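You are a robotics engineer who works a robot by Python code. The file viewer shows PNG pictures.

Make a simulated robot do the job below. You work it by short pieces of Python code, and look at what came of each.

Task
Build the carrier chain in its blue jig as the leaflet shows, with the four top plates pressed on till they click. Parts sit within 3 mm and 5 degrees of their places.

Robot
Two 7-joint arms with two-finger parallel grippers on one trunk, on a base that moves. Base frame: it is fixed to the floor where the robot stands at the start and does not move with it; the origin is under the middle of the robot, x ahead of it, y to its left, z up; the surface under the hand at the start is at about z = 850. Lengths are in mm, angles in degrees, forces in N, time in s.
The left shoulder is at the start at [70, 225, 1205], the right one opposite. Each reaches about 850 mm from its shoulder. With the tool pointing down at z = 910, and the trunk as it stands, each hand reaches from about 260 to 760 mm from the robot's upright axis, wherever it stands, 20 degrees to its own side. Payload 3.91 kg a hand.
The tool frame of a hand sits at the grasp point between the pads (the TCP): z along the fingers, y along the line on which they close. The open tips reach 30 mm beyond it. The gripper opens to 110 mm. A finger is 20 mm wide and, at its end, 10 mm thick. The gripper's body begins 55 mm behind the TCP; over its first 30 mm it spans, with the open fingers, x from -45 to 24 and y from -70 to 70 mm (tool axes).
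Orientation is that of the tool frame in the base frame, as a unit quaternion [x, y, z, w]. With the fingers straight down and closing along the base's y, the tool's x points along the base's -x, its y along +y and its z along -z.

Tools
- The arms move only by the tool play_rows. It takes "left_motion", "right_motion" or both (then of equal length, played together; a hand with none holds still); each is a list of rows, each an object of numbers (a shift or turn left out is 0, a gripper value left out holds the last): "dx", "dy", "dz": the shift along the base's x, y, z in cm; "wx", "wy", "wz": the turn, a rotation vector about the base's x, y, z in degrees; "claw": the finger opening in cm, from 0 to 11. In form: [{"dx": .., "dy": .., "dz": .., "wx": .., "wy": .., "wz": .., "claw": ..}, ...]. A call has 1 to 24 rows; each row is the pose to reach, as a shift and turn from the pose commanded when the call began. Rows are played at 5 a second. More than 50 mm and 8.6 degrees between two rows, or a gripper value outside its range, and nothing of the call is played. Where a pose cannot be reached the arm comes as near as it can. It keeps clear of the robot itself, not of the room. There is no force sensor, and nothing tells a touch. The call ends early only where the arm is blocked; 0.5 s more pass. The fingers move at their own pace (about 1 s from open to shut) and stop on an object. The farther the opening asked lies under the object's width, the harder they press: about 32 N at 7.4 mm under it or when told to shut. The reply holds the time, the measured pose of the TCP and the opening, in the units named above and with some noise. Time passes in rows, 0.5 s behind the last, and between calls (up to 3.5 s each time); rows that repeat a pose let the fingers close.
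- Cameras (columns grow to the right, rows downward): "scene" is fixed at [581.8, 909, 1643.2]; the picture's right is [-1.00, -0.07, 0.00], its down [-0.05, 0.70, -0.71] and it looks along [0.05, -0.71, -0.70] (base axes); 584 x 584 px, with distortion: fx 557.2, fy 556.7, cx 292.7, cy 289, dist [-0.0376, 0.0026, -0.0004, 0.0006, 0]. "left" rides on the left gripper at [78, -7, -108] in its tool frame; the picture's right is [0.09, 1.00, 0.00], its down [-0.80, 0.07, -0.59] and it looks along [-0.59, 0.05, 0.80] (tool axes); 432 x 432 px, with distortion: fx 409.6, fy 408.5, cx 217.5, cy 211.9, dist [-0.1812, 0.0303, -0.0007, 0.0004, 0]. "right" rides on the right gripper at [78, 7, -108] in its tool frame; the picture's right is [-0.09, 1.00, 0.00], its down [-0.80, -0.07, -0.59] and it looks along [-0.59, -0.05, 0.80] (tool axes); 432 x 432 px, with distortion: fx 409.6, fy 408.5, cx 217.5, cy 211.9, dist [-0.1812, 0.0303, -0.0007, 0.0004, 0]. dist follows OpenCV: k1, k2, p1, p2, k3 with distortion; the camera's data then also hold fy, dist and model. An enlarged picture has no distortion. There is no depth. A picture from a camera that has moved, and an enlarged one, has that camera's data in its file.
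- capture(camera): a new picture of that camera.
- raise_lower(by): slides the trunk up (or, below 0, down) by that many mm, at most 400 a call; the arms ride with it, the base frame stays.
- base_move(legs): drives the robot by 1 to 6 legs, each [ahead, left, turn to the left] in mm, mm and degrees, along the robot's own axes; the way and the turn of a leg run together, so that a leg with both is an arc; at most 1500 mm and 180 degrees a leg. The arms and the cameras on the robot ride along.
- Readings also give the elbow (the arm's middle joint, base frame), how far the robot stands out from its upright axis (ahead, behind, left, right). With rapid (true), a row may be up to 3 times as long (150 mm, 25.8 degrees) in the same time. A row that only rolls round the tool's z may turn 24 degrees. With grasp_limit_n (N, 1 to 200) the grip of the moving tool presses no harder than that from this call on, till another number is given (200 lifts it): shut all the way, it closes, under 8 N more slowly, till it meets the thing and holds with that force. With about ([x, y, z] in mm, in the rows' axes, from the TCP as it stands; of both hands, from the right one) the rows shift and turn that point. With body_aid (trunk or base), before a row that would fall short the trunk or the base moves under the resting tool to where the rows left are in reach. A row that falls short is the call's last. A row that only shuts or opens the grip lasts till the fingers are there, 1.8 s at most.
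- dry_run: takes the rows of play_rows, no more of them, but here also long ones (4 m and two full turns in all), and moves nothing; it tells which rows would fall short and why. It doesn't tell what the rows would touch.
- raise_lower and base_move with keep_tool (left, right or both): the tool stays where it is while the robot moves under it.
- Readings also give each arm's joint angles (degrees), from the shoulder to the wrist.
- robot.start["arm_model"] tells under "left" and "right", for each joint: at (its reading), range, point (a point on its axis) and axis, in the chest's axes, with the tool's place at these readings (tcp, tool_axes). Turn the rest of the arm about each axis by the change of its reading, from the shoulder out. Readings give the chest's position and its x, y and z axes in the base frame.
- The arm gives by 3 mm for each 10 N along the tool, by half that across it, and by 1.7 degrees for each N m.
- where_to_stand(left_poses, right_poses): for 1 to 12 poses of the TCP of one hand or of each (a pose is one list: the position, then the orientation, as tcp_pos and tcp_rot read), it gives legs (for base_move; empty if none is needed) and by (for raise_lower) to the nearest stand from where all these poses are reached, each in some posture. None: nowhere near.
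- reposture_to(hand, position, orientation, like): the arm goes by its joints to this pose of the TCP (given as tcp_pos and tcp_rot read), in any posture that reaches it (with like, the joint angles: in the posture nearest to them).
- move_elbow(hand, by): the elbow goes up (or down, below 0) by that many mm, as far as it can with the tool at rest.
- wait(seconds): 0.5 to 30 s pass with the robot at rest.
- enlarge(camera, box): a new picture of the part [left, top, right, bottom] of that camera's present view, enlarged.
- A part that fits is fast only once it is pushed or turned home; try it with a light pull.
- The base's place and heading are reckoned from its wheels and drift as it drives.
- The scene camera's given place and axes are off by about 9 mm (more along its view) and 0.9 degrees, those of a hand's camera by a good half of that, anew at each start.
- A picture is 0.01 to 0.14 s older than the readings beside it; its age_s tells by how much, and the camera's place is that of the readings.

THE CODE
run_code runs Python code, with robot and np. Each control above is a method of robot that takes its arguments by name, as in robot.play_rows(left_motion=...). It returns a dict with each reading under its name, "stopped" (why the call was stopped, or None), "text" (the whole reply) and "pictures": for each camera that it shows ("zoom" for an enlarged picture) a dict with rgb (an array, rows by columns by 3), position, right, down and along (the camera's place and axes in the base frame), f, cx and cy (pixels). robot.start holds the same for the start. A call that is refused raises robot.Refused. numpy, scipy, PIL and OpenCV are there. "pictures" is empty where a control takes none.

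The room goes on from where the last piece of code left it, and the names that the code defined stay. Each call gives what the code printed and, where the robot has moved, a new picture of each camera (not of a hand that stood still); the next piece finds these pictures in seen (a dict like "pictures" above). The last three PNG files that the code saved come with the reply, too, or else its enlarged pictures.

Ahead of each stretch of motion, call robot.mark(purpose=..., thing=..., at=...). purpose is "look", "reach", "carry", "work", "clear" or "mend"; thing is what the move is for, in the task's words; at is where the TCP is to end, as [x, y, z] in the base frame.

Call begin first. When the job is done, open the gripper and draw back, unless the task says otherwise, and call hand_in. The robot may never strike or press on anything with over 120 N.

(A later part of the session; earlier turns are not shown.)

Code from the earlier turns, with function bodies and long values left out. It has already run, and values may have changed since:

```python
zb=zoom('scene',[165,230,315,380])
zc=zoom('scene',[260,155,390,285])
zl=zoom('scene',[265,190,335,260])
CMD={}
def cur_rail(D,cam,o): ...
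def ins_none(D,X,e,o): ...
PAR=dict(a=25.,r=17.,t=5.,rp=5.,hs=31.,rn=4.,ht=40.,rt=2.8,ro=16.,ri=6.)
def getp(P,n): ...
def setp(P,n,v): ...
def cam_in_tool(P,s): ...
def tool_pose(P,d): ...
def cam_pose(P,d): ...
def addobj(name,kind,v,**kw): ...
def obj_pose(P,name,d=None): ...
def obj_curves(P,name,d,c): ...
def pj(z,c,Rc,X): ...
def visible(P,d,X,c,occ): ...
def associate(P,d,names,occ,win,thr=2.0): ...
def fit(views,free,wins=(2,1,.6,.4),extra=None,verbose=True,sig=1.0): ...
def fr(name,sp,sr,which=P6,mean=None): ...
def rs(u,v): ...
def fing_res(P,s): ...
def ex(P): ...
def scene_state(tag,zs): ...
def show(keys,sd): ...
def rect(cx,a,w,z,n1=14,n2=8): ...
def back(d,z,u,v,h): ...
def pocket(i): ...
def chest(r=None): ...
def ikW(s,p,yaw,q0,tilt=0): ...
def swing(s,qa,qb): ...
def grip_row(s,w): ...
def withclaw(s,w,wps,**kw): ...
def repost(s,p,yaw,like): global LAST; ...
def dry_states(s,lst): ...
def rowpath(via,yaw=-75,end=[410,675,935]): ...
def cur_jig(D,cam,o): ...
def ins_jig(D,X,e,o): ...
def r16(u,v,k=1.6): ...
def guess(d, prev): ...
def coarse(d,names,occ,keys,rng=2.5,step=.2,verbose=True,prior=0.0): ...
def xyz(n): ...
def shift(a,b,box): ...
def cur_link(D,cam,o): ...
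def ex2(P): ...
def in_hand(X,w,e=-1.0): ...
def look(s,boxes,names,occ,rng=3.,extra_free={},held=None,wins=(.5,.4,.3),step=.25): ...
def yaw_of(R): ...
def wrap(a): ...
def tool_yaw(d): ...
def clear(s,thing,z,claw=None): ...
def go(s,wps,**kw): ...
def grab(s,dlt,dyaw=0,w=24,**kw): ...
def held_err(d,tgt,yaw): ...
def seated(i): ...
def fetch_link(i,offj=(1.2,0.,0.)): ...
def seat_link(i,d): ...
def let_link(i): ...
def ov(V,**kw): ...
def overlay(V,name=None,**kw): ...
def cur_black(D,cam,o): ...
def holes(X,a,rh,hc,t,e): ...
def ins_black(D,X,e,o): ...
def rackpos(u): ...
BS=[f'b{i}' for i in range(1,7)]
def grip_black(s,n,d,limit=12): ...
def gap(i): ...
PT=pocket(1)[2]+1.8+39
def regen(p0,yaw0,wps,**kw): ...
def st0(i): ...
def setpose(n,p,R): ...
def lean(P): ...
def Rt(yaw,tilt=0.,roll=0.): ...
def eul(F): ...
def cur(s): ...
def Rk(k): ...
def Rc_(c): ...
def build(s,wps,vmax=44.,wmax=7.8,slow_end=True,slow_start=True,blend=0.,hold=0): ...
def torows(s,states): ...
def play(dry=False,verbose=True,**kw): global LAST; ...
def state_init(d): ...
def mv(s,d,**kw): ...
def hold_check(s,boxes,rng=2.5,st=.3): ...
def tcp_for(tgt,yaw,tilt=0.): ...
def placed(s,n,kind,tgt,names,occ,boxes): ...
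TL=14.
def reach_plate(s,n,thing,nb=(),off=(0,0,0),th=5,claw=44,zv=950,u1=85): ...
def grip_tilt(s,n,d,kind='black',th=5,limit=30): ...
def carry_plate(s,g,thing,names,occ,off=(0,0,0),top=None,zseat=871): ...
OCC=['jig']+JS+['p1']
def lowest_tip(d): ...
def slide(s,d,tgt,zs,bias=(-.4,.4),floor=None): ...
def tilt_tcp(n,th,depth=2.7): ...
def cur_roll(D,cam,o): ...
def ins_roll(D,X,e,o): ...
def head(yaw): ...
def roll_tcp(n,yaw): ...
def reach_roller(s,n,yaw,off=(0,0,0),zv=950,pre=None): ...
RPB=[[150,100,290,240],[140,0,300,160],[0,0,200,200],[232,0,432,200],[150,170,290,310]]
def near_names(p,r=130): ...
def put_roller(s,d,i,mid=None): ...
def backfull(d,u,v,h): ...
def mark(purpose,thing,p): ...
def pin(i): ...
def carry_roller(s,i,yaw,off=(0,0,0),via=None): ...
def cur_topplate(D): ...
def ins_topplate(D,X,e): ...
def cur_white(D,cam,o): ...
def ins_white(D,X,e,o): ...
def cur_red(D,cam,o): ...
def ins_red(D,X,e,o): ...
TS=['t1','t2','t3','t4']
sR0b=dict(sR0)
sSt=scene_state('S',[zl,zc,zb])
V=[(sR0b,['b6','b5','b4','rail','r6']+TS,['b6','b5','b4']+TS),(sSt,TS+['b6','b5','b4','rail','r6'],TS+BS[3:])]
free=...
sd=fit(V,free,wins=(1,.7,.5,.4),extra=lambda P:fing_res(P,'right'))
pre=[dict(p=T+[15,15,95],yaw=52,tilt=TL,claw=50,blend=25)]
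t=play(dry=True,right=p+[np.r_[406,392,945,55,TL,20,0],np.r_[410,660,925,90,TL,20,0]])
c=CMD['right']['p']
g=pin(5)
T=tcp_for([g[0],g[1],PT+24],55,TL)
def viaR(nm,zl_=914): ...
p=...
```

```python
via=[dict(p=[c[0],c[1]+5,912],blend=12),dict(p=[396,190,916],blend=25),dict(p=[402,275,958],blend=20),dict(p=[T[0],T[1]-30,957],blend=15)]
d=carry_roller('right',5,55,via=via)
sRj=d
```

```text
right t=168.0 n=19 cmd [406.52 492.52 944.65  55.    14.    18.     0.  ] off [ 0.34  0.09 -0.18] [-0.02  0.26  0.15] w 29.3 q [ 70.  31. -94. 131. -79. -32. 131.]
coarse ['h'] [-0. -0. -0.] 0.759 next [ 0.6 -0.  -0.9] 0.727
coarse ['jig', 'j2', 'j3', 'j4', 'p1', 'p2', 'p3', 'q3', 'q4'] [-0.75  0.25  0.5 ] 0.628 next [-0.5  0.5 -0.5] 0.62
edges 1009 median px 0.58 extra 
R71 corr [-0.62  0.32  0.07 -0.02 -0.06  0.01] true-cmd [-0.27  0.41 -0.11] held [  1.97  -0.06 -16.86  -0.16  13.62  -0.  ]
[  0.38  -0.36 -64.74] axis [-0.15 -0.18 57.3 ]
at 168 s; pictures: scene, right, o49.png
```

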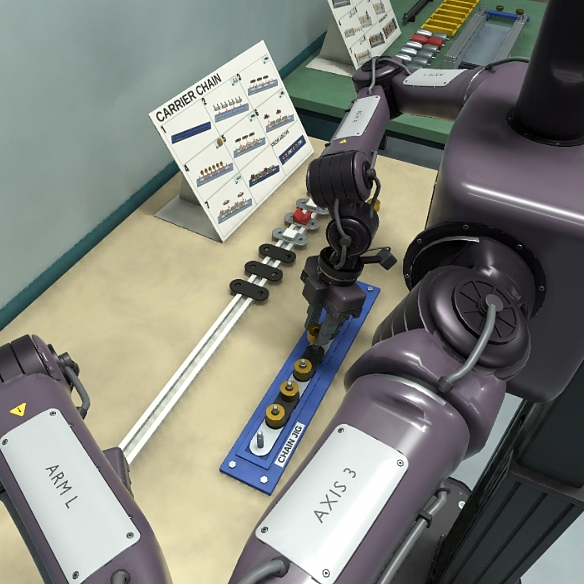

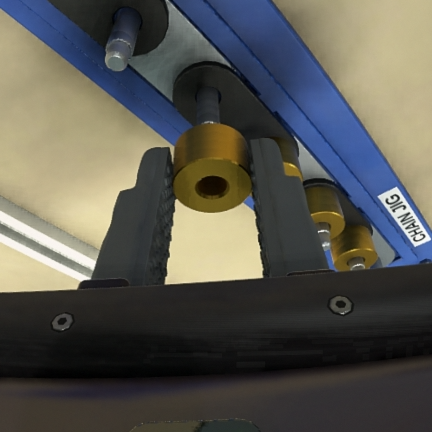

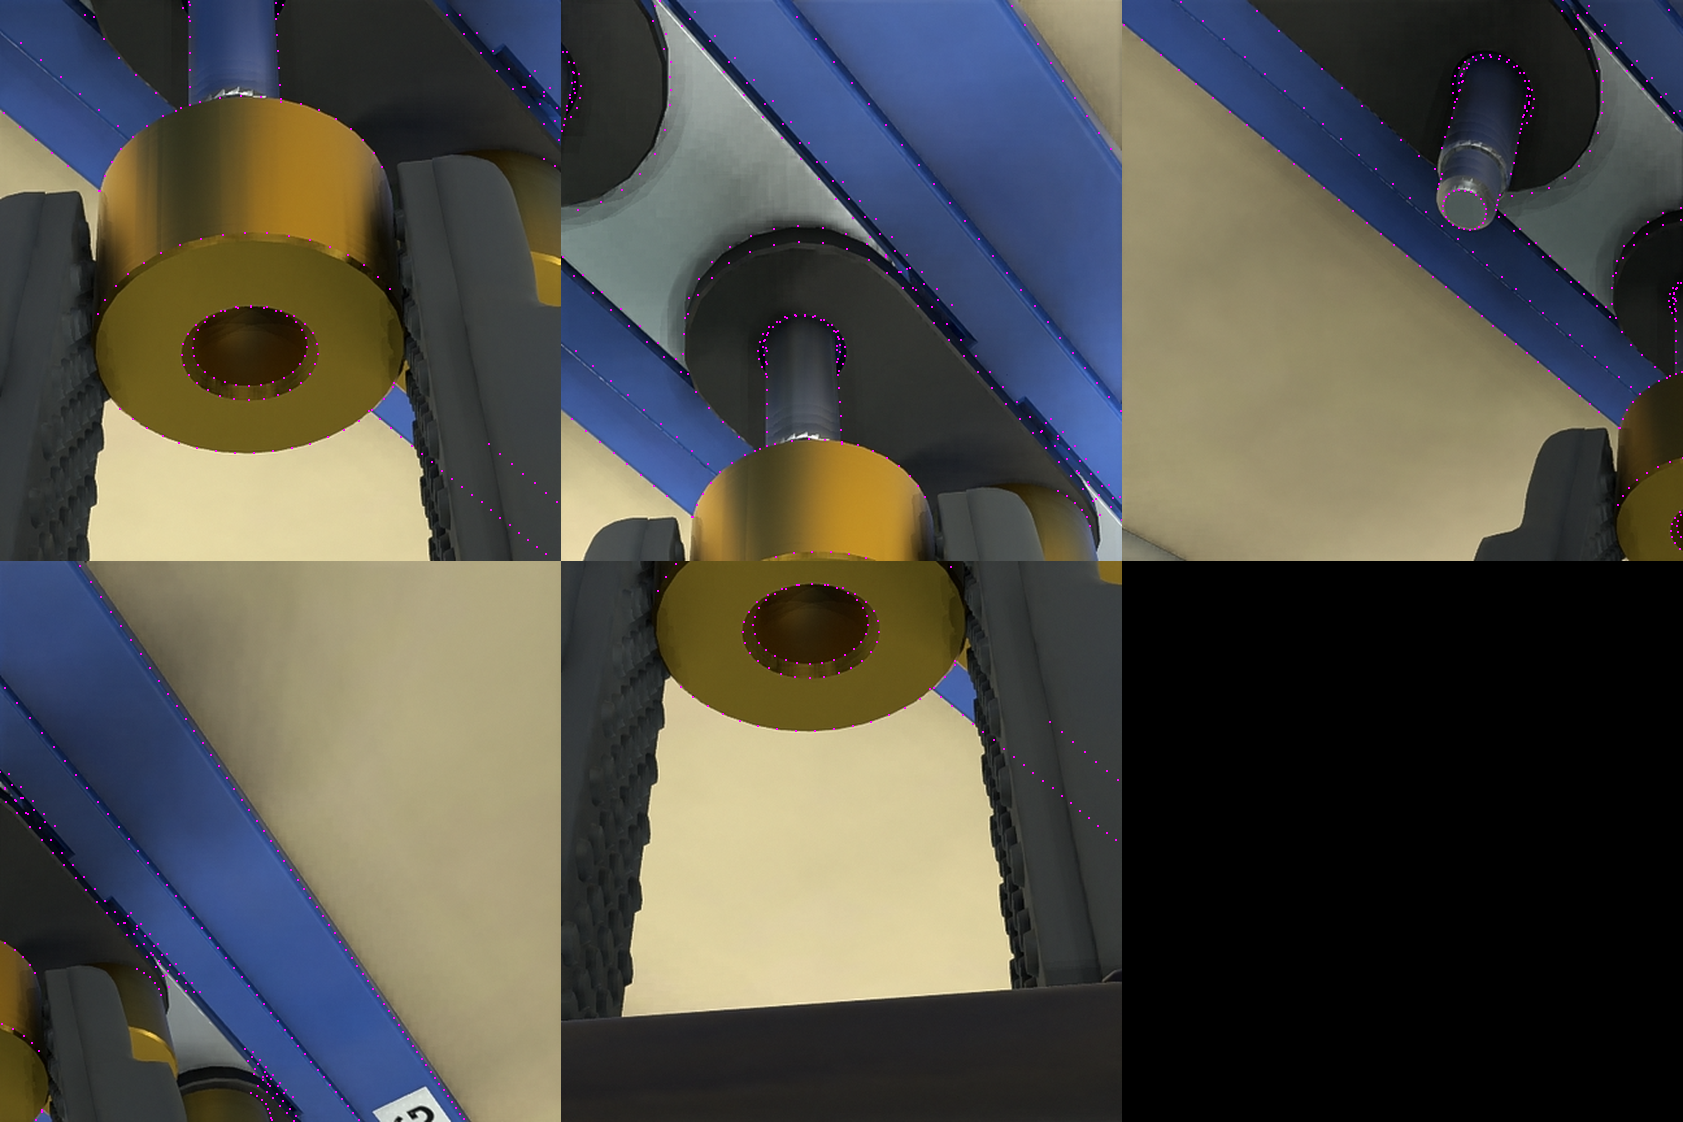

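```python
d=put_roller('right',d,5)
clear('right','roller',950)
c=CMD['right']['p']
def reach_path(s,n,yaw,pre):
    T=roll_tcp(n,yaw);return build(s,pre+[dict(p=[T[0],T[1],928],yaw=yaw,tilt=TL,claw=46,blend=18),dict(p=T+[0,0,5])])
for n in('r4','r6'):
    T=roll_tcp(n,55)
    for yw in(55,30):
        p=reach_path('right',n,yw,[dict(p=[c[0]+.4*(T[0]-c[0]),c[1]+.4*(T[1]-c[1]),955],blend=30)])
        print(n,yw,play(dry=True,right=p)[:80],'|',play(dry=True,right=p+[np.r_[406,442,945,55,TL,20,0],np.r_[410,660,925,90,TL,20,0]])[:100])
```

```text
right t=169.7 n=7 cmd [406.9  492.15 906.81  55.    14.    18.     0.  ] off [-0.42 -0.42  1.71] [-0.    0.35  0.13] w 29.3 q [  73.   30. -104.  128.  -68.  -34.  126.]
coarse ['h'] [-0. -0. -0.] 0.787 next [ 0.45 -0.   -0.9 ] 0.765
coarse ['jig', 'j2', 'j3', 'j4', 'p1', 'p2', 'p3', 'q3', 'q4'] [0.   0.75 0.5 ] 0.636 next [ 0.5  1.5 -0.5] 0.617
edges 809 median px 0.48 extra 
R72 corr [ 0.11  0.95  0.25 -0.01 -0.08  0.02] true-cmd [-0.31  0.53  1.96] held [  1.99  -0.06 -16.91  -0.17  13.62  -0.  ]
down [ 0.03 -0.15 -2.33]
right t=170.7 n=1 cmd [406.9  492.15 906.81  55.    14.    40.     0.  ] off [-0.67 -0.88  1.44] [-0.07  0.35  0.05] w 39.7 q [  73.   30. -104.  128.  -68.  -34.  126.]
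coarse ['jig', 'j2', 'j3', 'j4', 'p1', 'p2', 'p3', 'q3', 'q4'] [0.25 1.   0.25] 0.641 next [-0.25  0.5   1.  ] 0.622
edges 680 median px 0.5 extra 
R73 corr [ 0.22  1.06  0.2  -0.02 -0.07  0.05] true-cmd [-0.45  0.17  1.65]
coarse ['q5'] [ 0.15 -0.15 -0.9 ] 0.772 next [-0.3  -0.75 -0.  ] 0.754
edges 287 median px 0.37 extra 
seat q5 [ 0.03 -0.35 -0.6 ]
right t=171.4 n=1 cmd [406.9  492.15 950.    55.    14.    40.     0.  ] off [-1.78  2.91  2.11] [-0.3   0.02  0.1 ] w 39.7 q [  81.   28. -103.  132.  -72.  -28.  135.]
r4 55 every row is in reach | every row is in reach
r4 30 every row is in reach | every row is in reach
r6 55 every row is in reach | every row is in reach
r6 30 every row is in reach | every row is in reach
at 171 s; pictures: scene, right, o50.png
```

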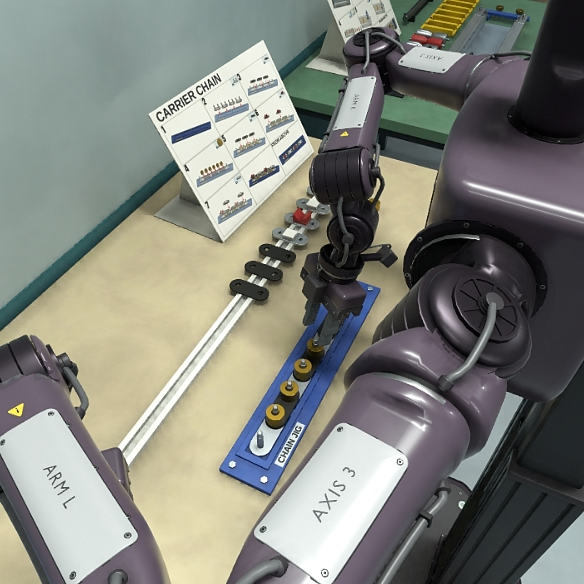

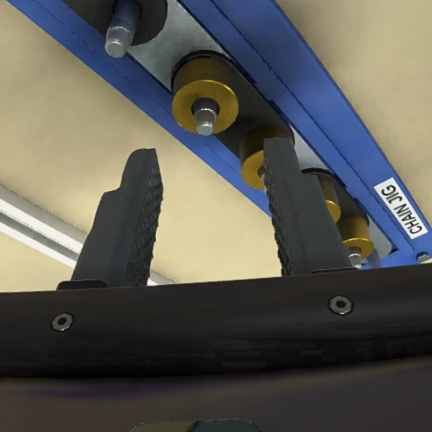

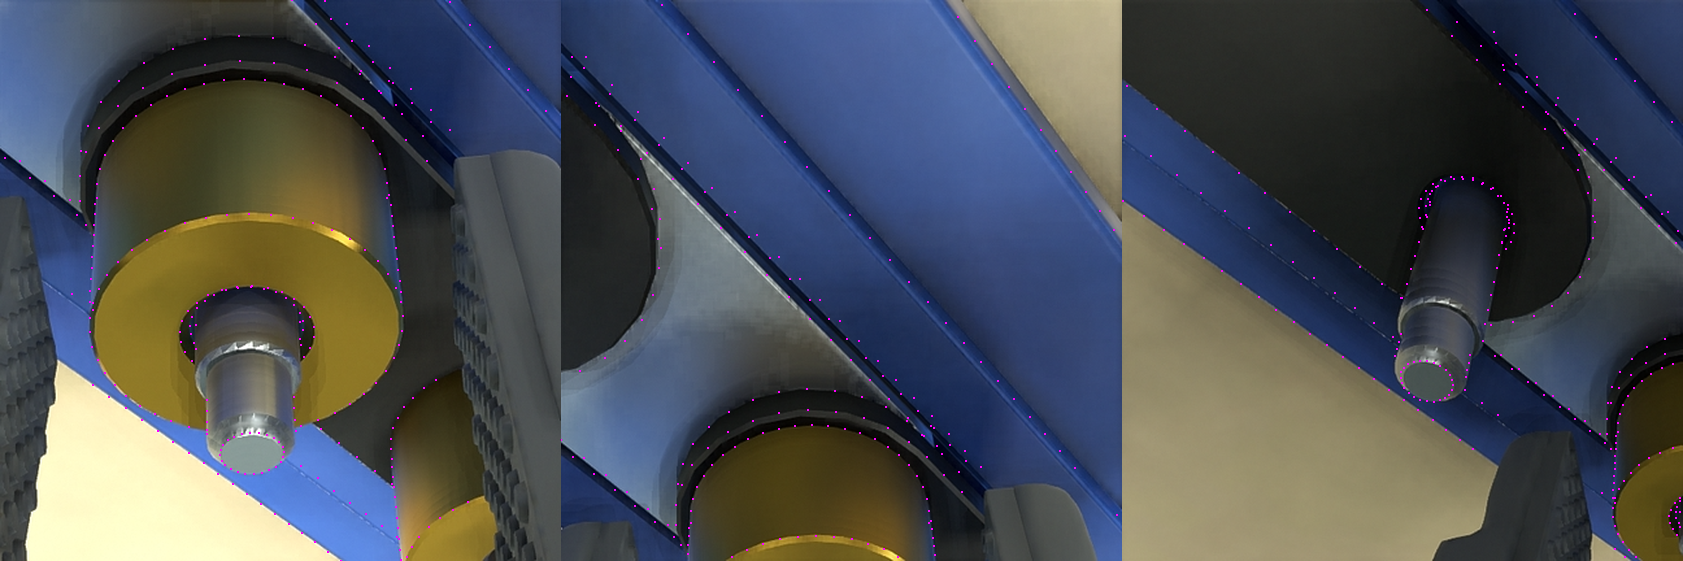

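```python
T=roll_tcp('r4',50)
d=reach_roller('right','r4',50,off=(0,0,-.5),pre=[dict(p=[c[0]+.5*(T[0]-c[0]),c[1]+.5*(T[1]-c[1]),953],blend=30)])
c=CMD['right']['p'];g=pin(6);T=tcp_for([g[0],g[1],PT+24],55,TL)
via=[dict(p=[c[0],c[1]+5,912],blend=12),dict(p=[468,255,916],yaw=52,blend=25),dict(p=[458,350,954],yaw=54,blend=20)]
d=carry_roller('right',6,55,via=via)
```

```text
right t=175.2 n=13 cmd [467.67  35.53 890.56  50.    14.    46.     0.  ] off [-2.01  0.91  1.24] [-0.13  0.13  0.14] w 46.0 q [  78.   97. -107.  101.  -51.    6.   43.]
coarse ['r4'] [-1.2  0.8 -0.8] 0.693 next [-2.   0.   0.4] 0.681
edges 297 median px 0.31 extra 
roller [469.81  40.29 869.77] step [ 0.28 -0.75 -5.63]
right t=176.5 n=3 cmd [467.96  34.78 884.93  50.    14.    18.     0.  ] off [-1.98  1.69  1.66] [-0.02  0.22  0.21] w 29.1 q [  77.   96. -108.  100.  -50.    7.   43.]
expected [  1.85   0.   -17.36]
coarse ['h'] [-0.7 -0.1  0.5] 0.681 next [-0.1 -0.1 -0.5] 0.672
edges 218 median px 0.28 extra 
held [  1.32  -0.08 -17.14  -0.1   13.66   0.  ]
right t=180.6 n=15 cmd [407.   443.03 945.01  55.    14.    18.     0.  ] off [0.69 1.36 0.49] [0.16 0.13 0.04] w 29.1 q [  83.   42. -106.  137.  -67.  -28.  125.]
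coarse ['h'] [-0. -0. -0.] 0.74 next [ 0.45 -0.   -0.9 ] 0.717
coarse ['jig', 'j2', 'j3', 'j4', 'p2', 'p3', 'q4', 'q5'] [0.   0.25 0.  ] 0.642 next [-0.25  0.    1.  ] 0.629
edges 1025 median px 0.47 extra 
R76 corr [ 0.07  0.25  0.09 -0.02  0.02  0.06] true-cmd [0.77 1.61 0.58] held [  1.37  -0.07 -17.26  -0.13  13.6   -0.  ]
[ -0.75  -1.72 -65.27] axis [-0.19 -0.39 57.3 ]
at 181 s; pictures: scene, right, o51.png, o52.png, o53.png
```

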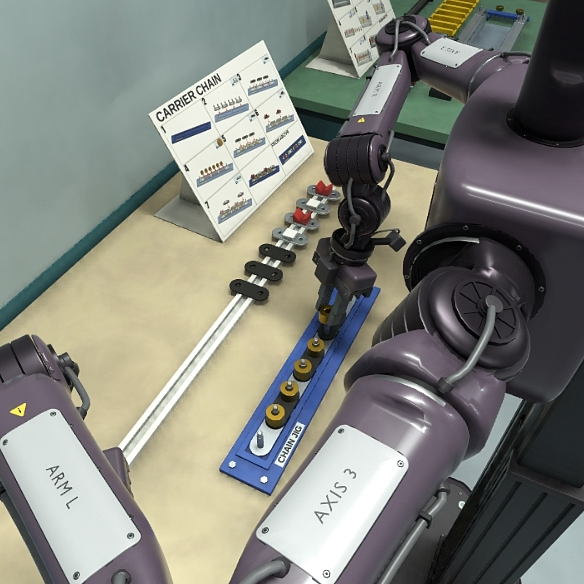

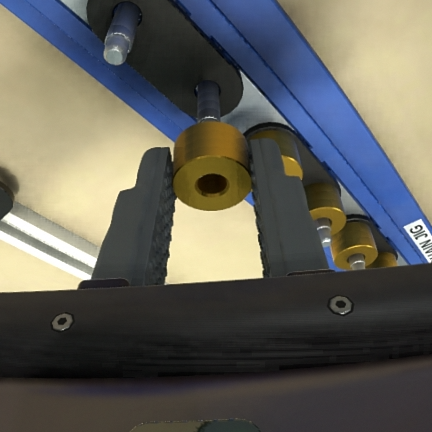

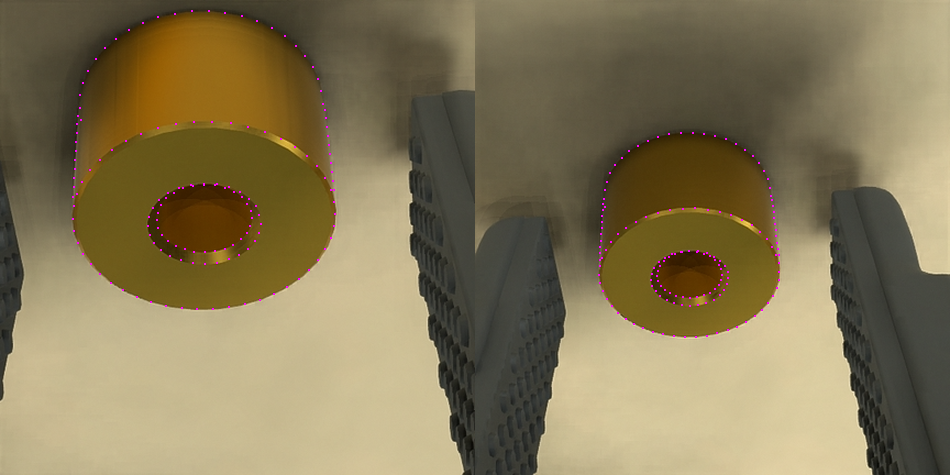

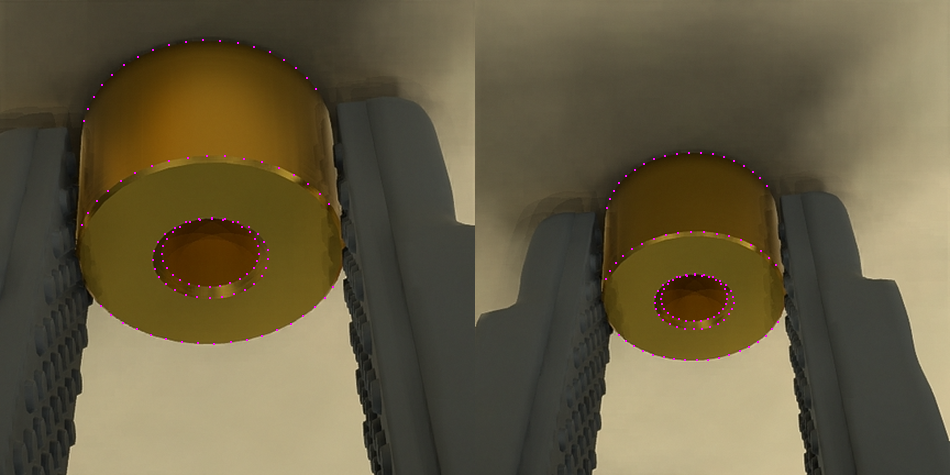

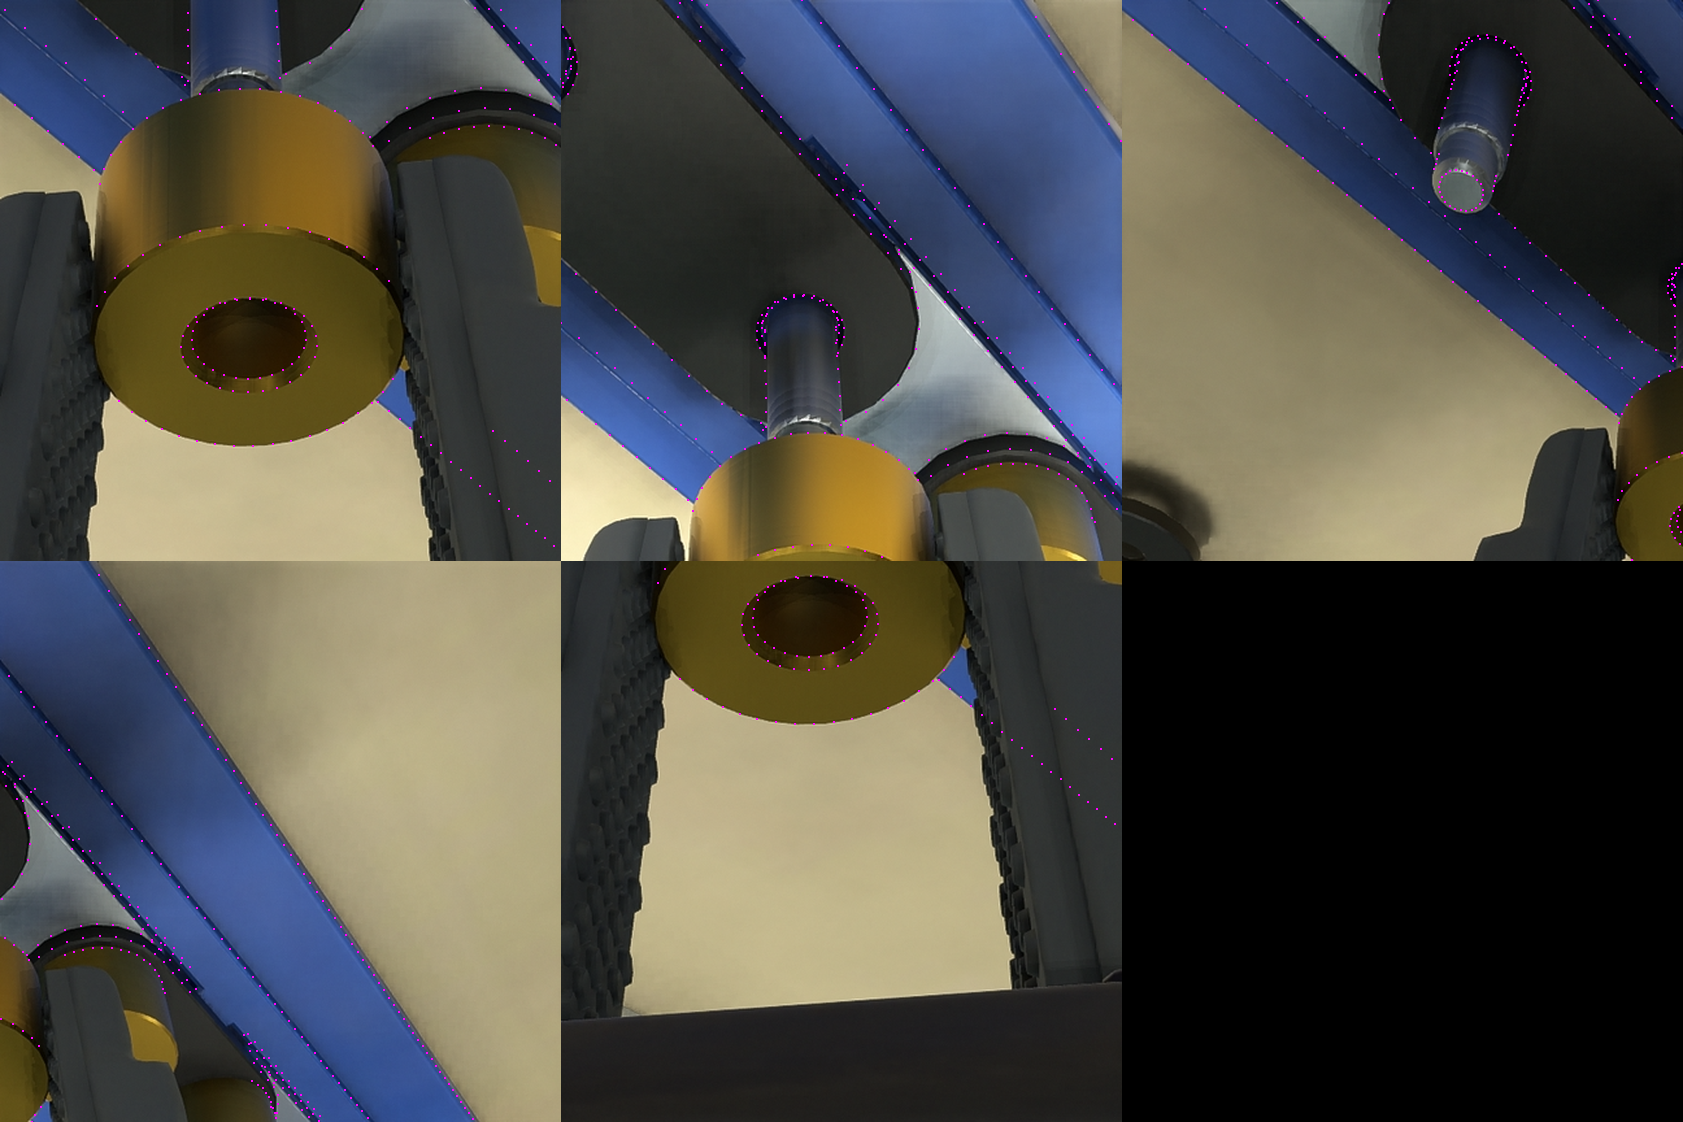

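```python
def put_roller(s,d,i,gain=.7):
    g=pin(i)+[0,0,26.4];nm=near_names(g)
    e=held_err(d,g,0)[0];assert np.abs(e[:2]).max()<2.6
    zs=(-2,-6,-11,-16,-24,-32);dz=e[2]
    play(**{s:[mv(s,[e[0]*gain,e[1]*gain,z]) for z in [z for z in zs if z>dz+2]+[dz]]})
    d=look(s,RPB,nm,['h']+nm,held='h');e=held_err(d,g,0)[0];print('down',e)
    if e[2]<-3.5: ov(d['V'],sc=1.3,cols=3);raise RuntimeError('not down')
    mark('clear','roller',CMD[s]['p']+[0,0,45])
    play(**{s:[grip_row(s,40)]})
    n=f'q{i}';addobj(n,'roll',[*g,0,0,0]);d=look(s,RPB,nm,nm+[n])
    coarse(d,[n],nm+[n],xyz(n),[1.5,1.5,3],step=.15,prior=.002)
    d['V']=[(d,nm+[n],nm+[n])];fit([(d,[n],nm+[n])],fr(n+'.',1,1,('x','y','z')),wins=(.4,.3,.3),sig=2)
    print('seat',n,obj_pose(PAR,n)[0]-g);ov(d['V'],sc=1.3,cols=3,sel=[0,1,2]);setp(PAR,n+'.',[*g,0,0,0]);OCC.append(n);return d
d=put_roller('right',d,6)
clear('right','roller',950)
c=CMD['right']['p']
d=reach_roller('right','r6',40,off=(1,-.5,-1),pre=[dict(p=[490,150,953],yaw=46,blend=40)])
```

```text
right t=182.2 n=7 cmd [406.47 441.83 906.14  55.    14.    18.     0.  ] off [-0.49  0.58  1.31] [0.14 0.04 0.01] w 29.1 q [  77.   42. -110.  133.  -61.  -34.  117.]
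coarse ['h'] [-0. -0. -0.] 0.774 next [ 0.45 -0.   -0.9 ] 0.759
coarse ['jig', 'j2', 'j3', 'j4', 'p2', 'p3', 'q4', 'q5'] [0.5  0.75 1.  ] 0.628 next [1.   1.25 0.  ] 0.606
edges 746 median px 0.37 extra 
R77 corr [0.63 0.9  0.76 0.01 0.03 0.07] true-cmd [0.14 1.48 2.06] held [  1.37  -0.06 -17.3   -0.14  13.58  -0.  ]
down [ 0.38 -0.41 -1.46]
right t=183.0 n=1 cmd [406.47 441.83 906.14  55.    14.    40.     0.  ] off [-1.15  1.32  0.89] [0.09 0.12 0.03] w 40.0 q [  77.   42. -110.  133.  -61.  -34.  117.]
coarse ['jig', 'j2', 'j3', 'j4', 'p2', 'p3', 'q4', 'q5'] [0.75 0.5  1.  ] 0.627 next [1.25 1.   0.25] 0.605
edges 645 median px 0.48 extra 
R78 corr [0.95 0.65 0.7  0.01 0.01 0.05] true-cmd [-0.19  1.96  1.59]
coarse ['q6'] [-0.15  0.6  -0.45] 0.751 next [ 0.3  1.2 -1.2] 0.737
edges 287 median px 0.35 extra 
seat q6 [-0.18  0.62 -0.42]
right t=183.8 n=1 cmd [406.47 441.83 950.    55.    14.    40.     0.  ] off [0.03 2.77 1.97] [0.1  0.06 0.05] w 40.0 q [  83.   42. -106.  138.  -68.  -27.  126.]
right t=188.0 n=15 cmd [589.64 -47.53 890.06  40.    14.    46.     0.  ] off [-0.9   0.88  1.27] [-0.33  0.05  0.2 ] w 46.1 q [  82.   74. -111.   64.  -53.   20.   45.]
coarse ['r6'] [-0.8  2.  -0.8] 0.665 next [ 0.   2.4 -1.6] 0.648
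edges 295 median px 0.28 extra 
roller [591.9  -41.66 869.6 ] step [-1.43  1.12 -5.34]
right t=189.2 n=3 cmd [588.2  -46.41 884.73  40.    14.    18.     0.  ] off [-2.04  1.02  1.42] [-0.2   0.27  0.12] w 29.2 q [  81.   74. -111.   64.  -52.   20.   46.]
expected [  1.85   0.   -17.36]
coarse ['h'] [ 0.1 -0.1  0.7] 0.701 next [-0.5 -0.1  1.7] 0.68
edges 220 median px 0.25 extra 
held [  1.91  -0.08 -16.63  -0.07  13.59  -0.  ]
at 189 s; pictures: scene, right, o54.png, o55.png, o56.png
```

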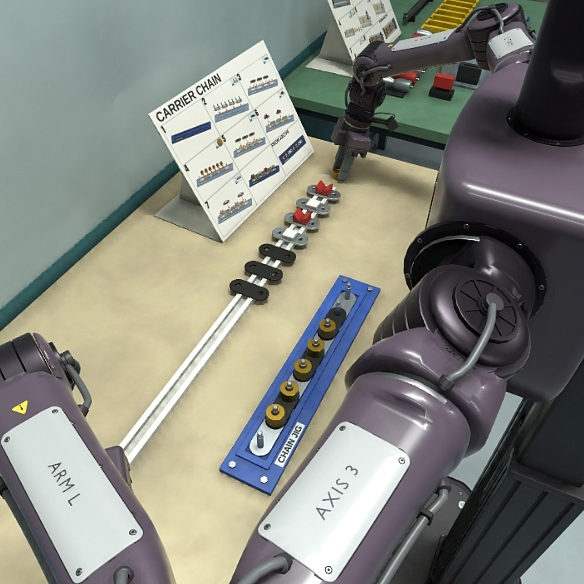

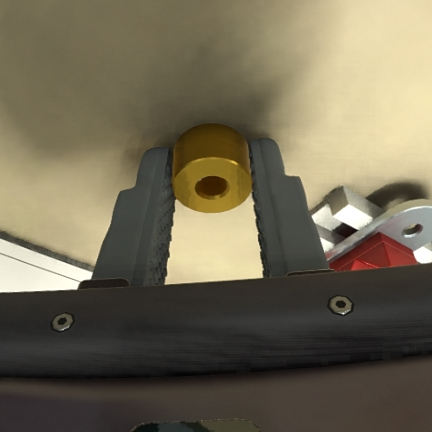

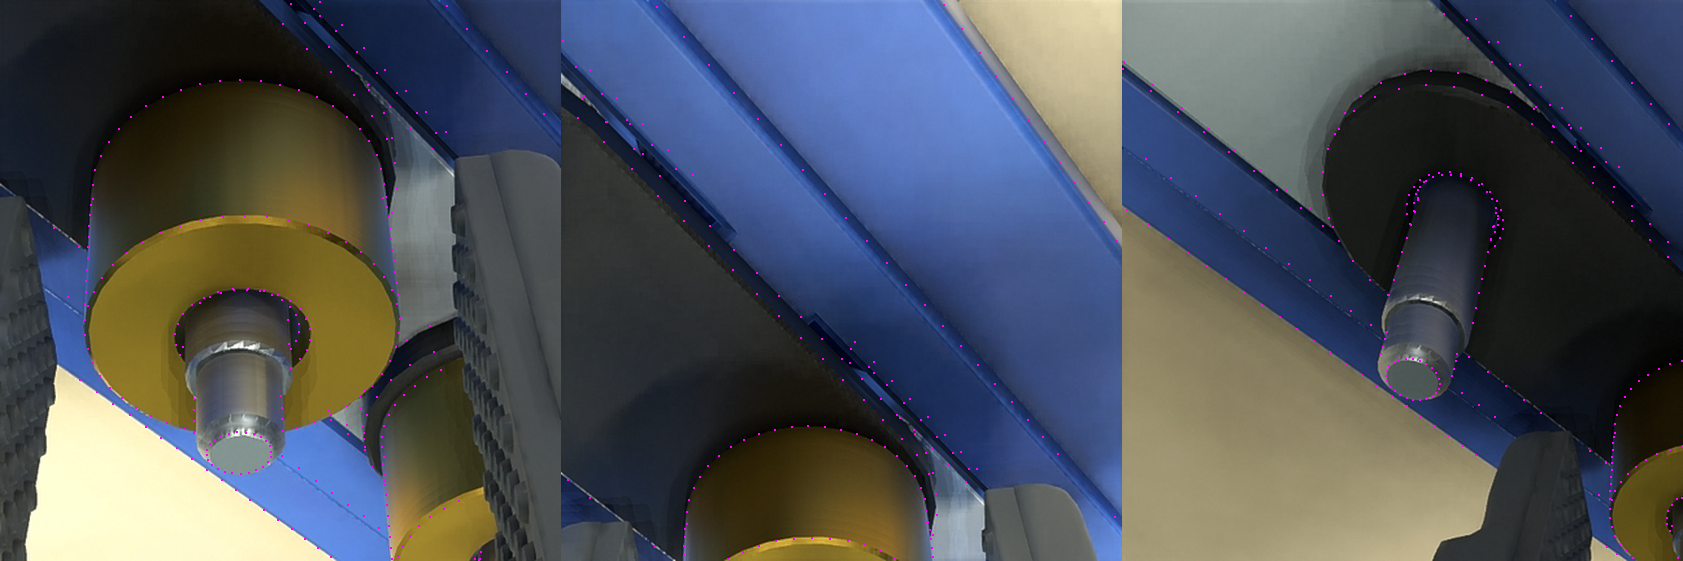

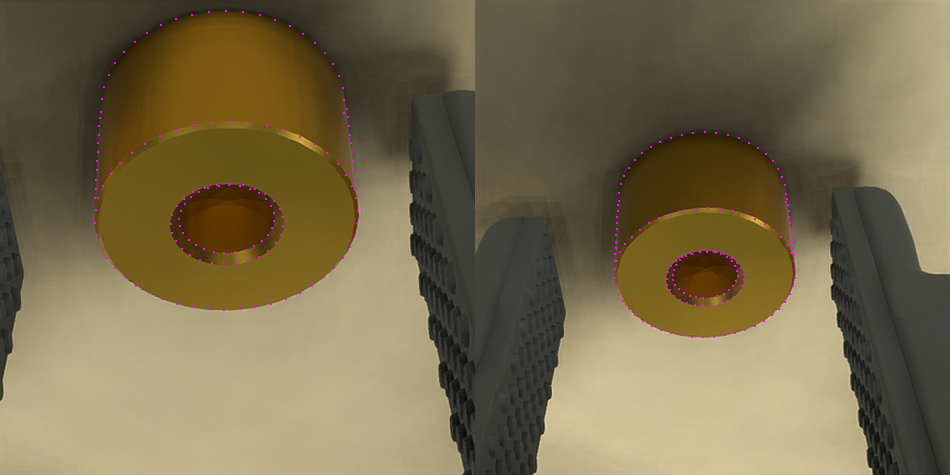

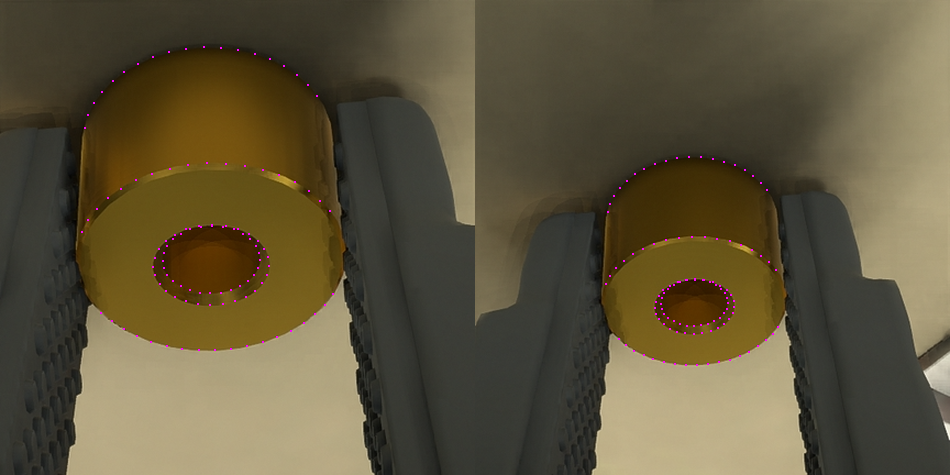

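```python
c=CMD['right']['p']
via=[dict(p=[c[0]-4,c[1],914],blend=12),dict(p=[495,40,918],yaw=46,blend=50),dict(p=[475,230,920],yaw=60,blend=25),dict(p=[455,320,954],yaw=66,blend=20)]
d=carry_roller('right',7,70,via=via,off=(0,-1,-.5))
```

```text
right t=193.2 n=17 cmd [408.23 390.94 943.88  70.    14.    18.     0.  ] off [0.37 1.45 2.53] [ 0.07 -0.19  0.17] w 29.2 q [  83.   59. -108.  140.  -62.  -22.   94.]
coarse ['h'] [-1.5  0.6 -1.5] 0.515 next [-1.5  -0.45 -1.5 ] 0.457
coarse ['jig', 'j3', 'j4', 'p2', 'p3', 'q5', 'q6'] [-0.25  0.25  1.  ] 0.653 next [0.  0.5 0. ] 0.641
edges 982 median px 0.41 extra 
R81 corr [-0.1   0.3   0.74 -0.01  0.02 -0.04] true-cmd [0.27 1.75 3.28] held [  0.72  -0.04 -19.11  -0.05  13.46   0.  ]
[ -0.08  -0.26 -64.9 ] axis [-0.4  -0.56 57.3 ]
at 193 s; pictures: scene, right, o57.png
```

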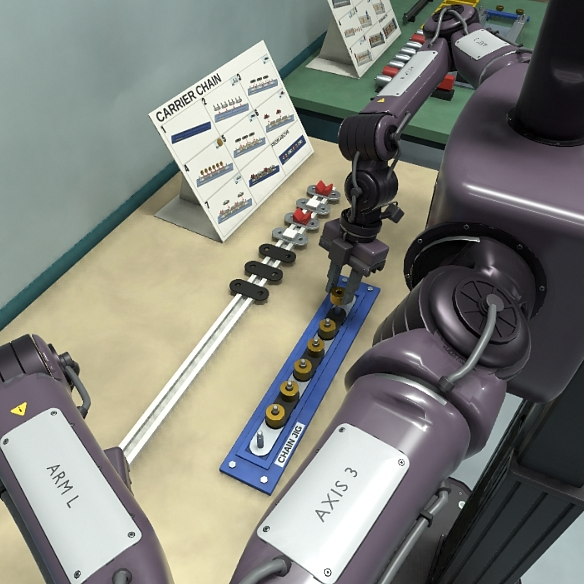

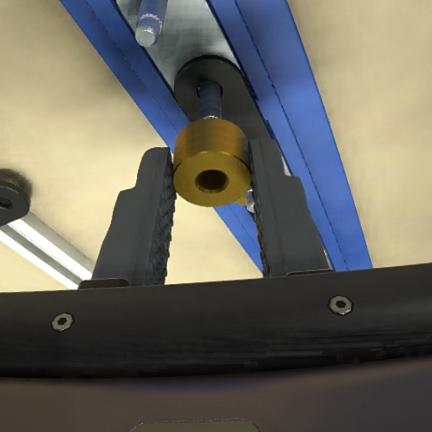

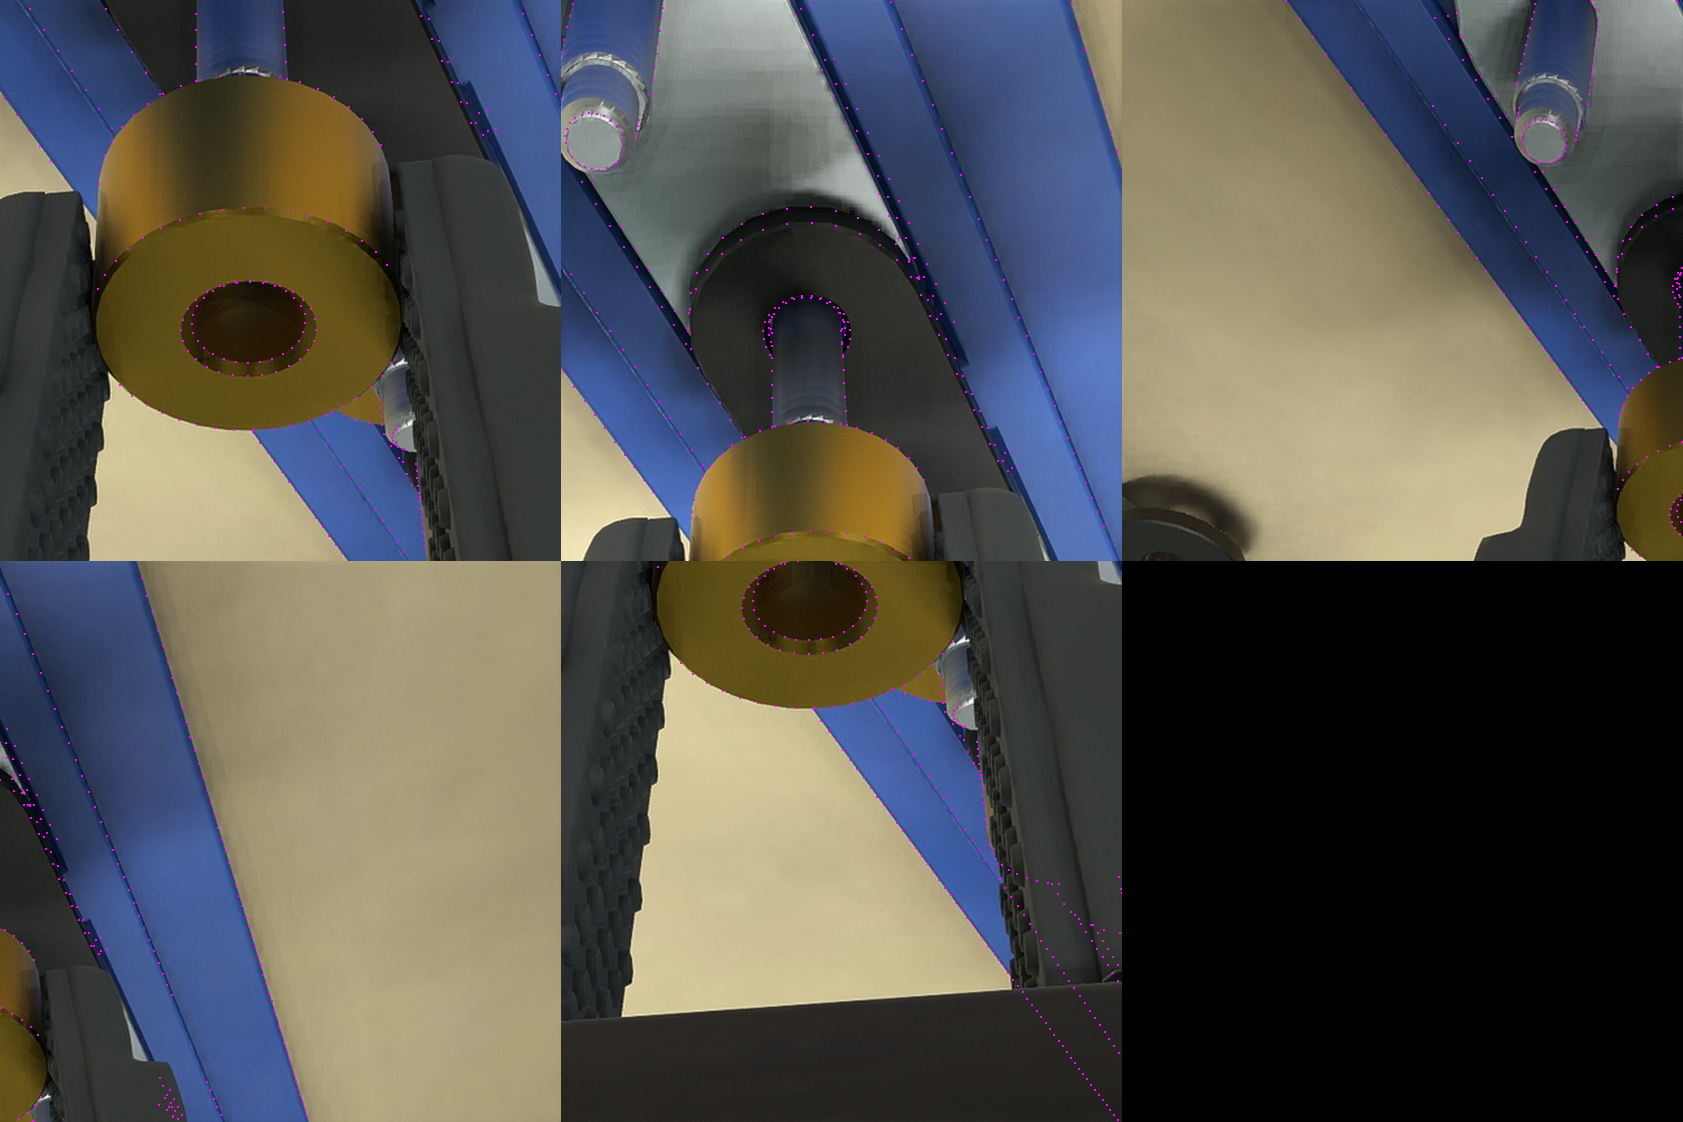

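```python
d=put_roller('right',d,7)
clear('right','roller',948)
d=reach_plate('right','b4','black plate',['b5'],off=(0,-.5,-1))
sRb4=d
```

```text
right t=195.0 n=7 cmd [408.17 390.76 905.38  70.    14.    18.     0.  ] off [-0.24  0.88  3.64] [ 0.05 -0.2   0.15] w 29.2 q [  77.   58. -110.  135.  -56.  -27.   87.]
coarse ['h'] [ 0.15 -0.   -0.15] 0.764 next [ 0.6  -0.15 -1.05] 0.755
coarse ['jig', 'j3', 'j4', 'p2', 'p3', 'q5', 'q6'] [ 0.   -0.25  0.  ] 0.574 next [-0.25 -1.    0.75] 0.557
edges 804 median px 0.6 extra 
R82 corr [ 0.06 -0.12 -0.25  0.05  0.05 -0.14] true-cmd [-0.18  0.76  3.39] held [  0.97  -0.08 -19.54  -0.05  13.42  -0.  ]
down [0.27 0.59 0.24]
right t=196.7 n=1 cmd [408.17 390.76 905.38  70.    14.    40.     0.  ] off [-0.35  0.68  0.99] [-0.14 -0.1   0.12] w 40.0 q [  77.   58. -110.  135.  -56.  -27.   87.]
coarse ['jig', 'j3', 'j4', 'p2', 'p3', 'q5', 'q6'] [-0.5  -0.5   1.25] 0.563 next [-0.75 -1.25  2.  ] 0.55
edges 678 median px 0.81 extra 
R83 corr [-0.39 -0.48  1.11  0.07  0.07 -0.12] true-cmd [-0.73  0.2   2.1 ]
coarse ['q7'] [-0.45 -0.45 -0.3 ] 0.761 next [-0.15  0.15 -1.05] 0.75
edges 290 median px 0.34 extra 
seat q7 [-0.48 -0.49 -0.27]
right t=197.4 n=1 cmd [408.17 390.76 948.    70.    14.    40.     0.  ] off [-2.1   0.78  2.1 ] [-0.06 -0.13  0.1 ] w 40.0 q [  83.   59. -107.  140.  -62.  -22.   94.]
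right t=199.9 n=11 cmd [589.41 411.83 899.41   0.19  14.    44.     0.  ] off [-0.15 -0.15  0.29] [-0.05  0.46  0.21] w 44.3 q [  78.   34. -101.  102.  -68.  -26.  154.]
coarse ['b4', 'b5', 'rail'] [ 0.75 -0.25  0.  ] 0.653 next [0.   0.   0.75] 0.585
edges 499 median px 0.22 extra 
R84 corr [ 0.81 -0.22 -0.03  0.02 -0.01 -0.02] true-cmd [ 0.66 -0.38  0.26]
at 200 s; pictures: scene, right, o58.png, o59.png
```

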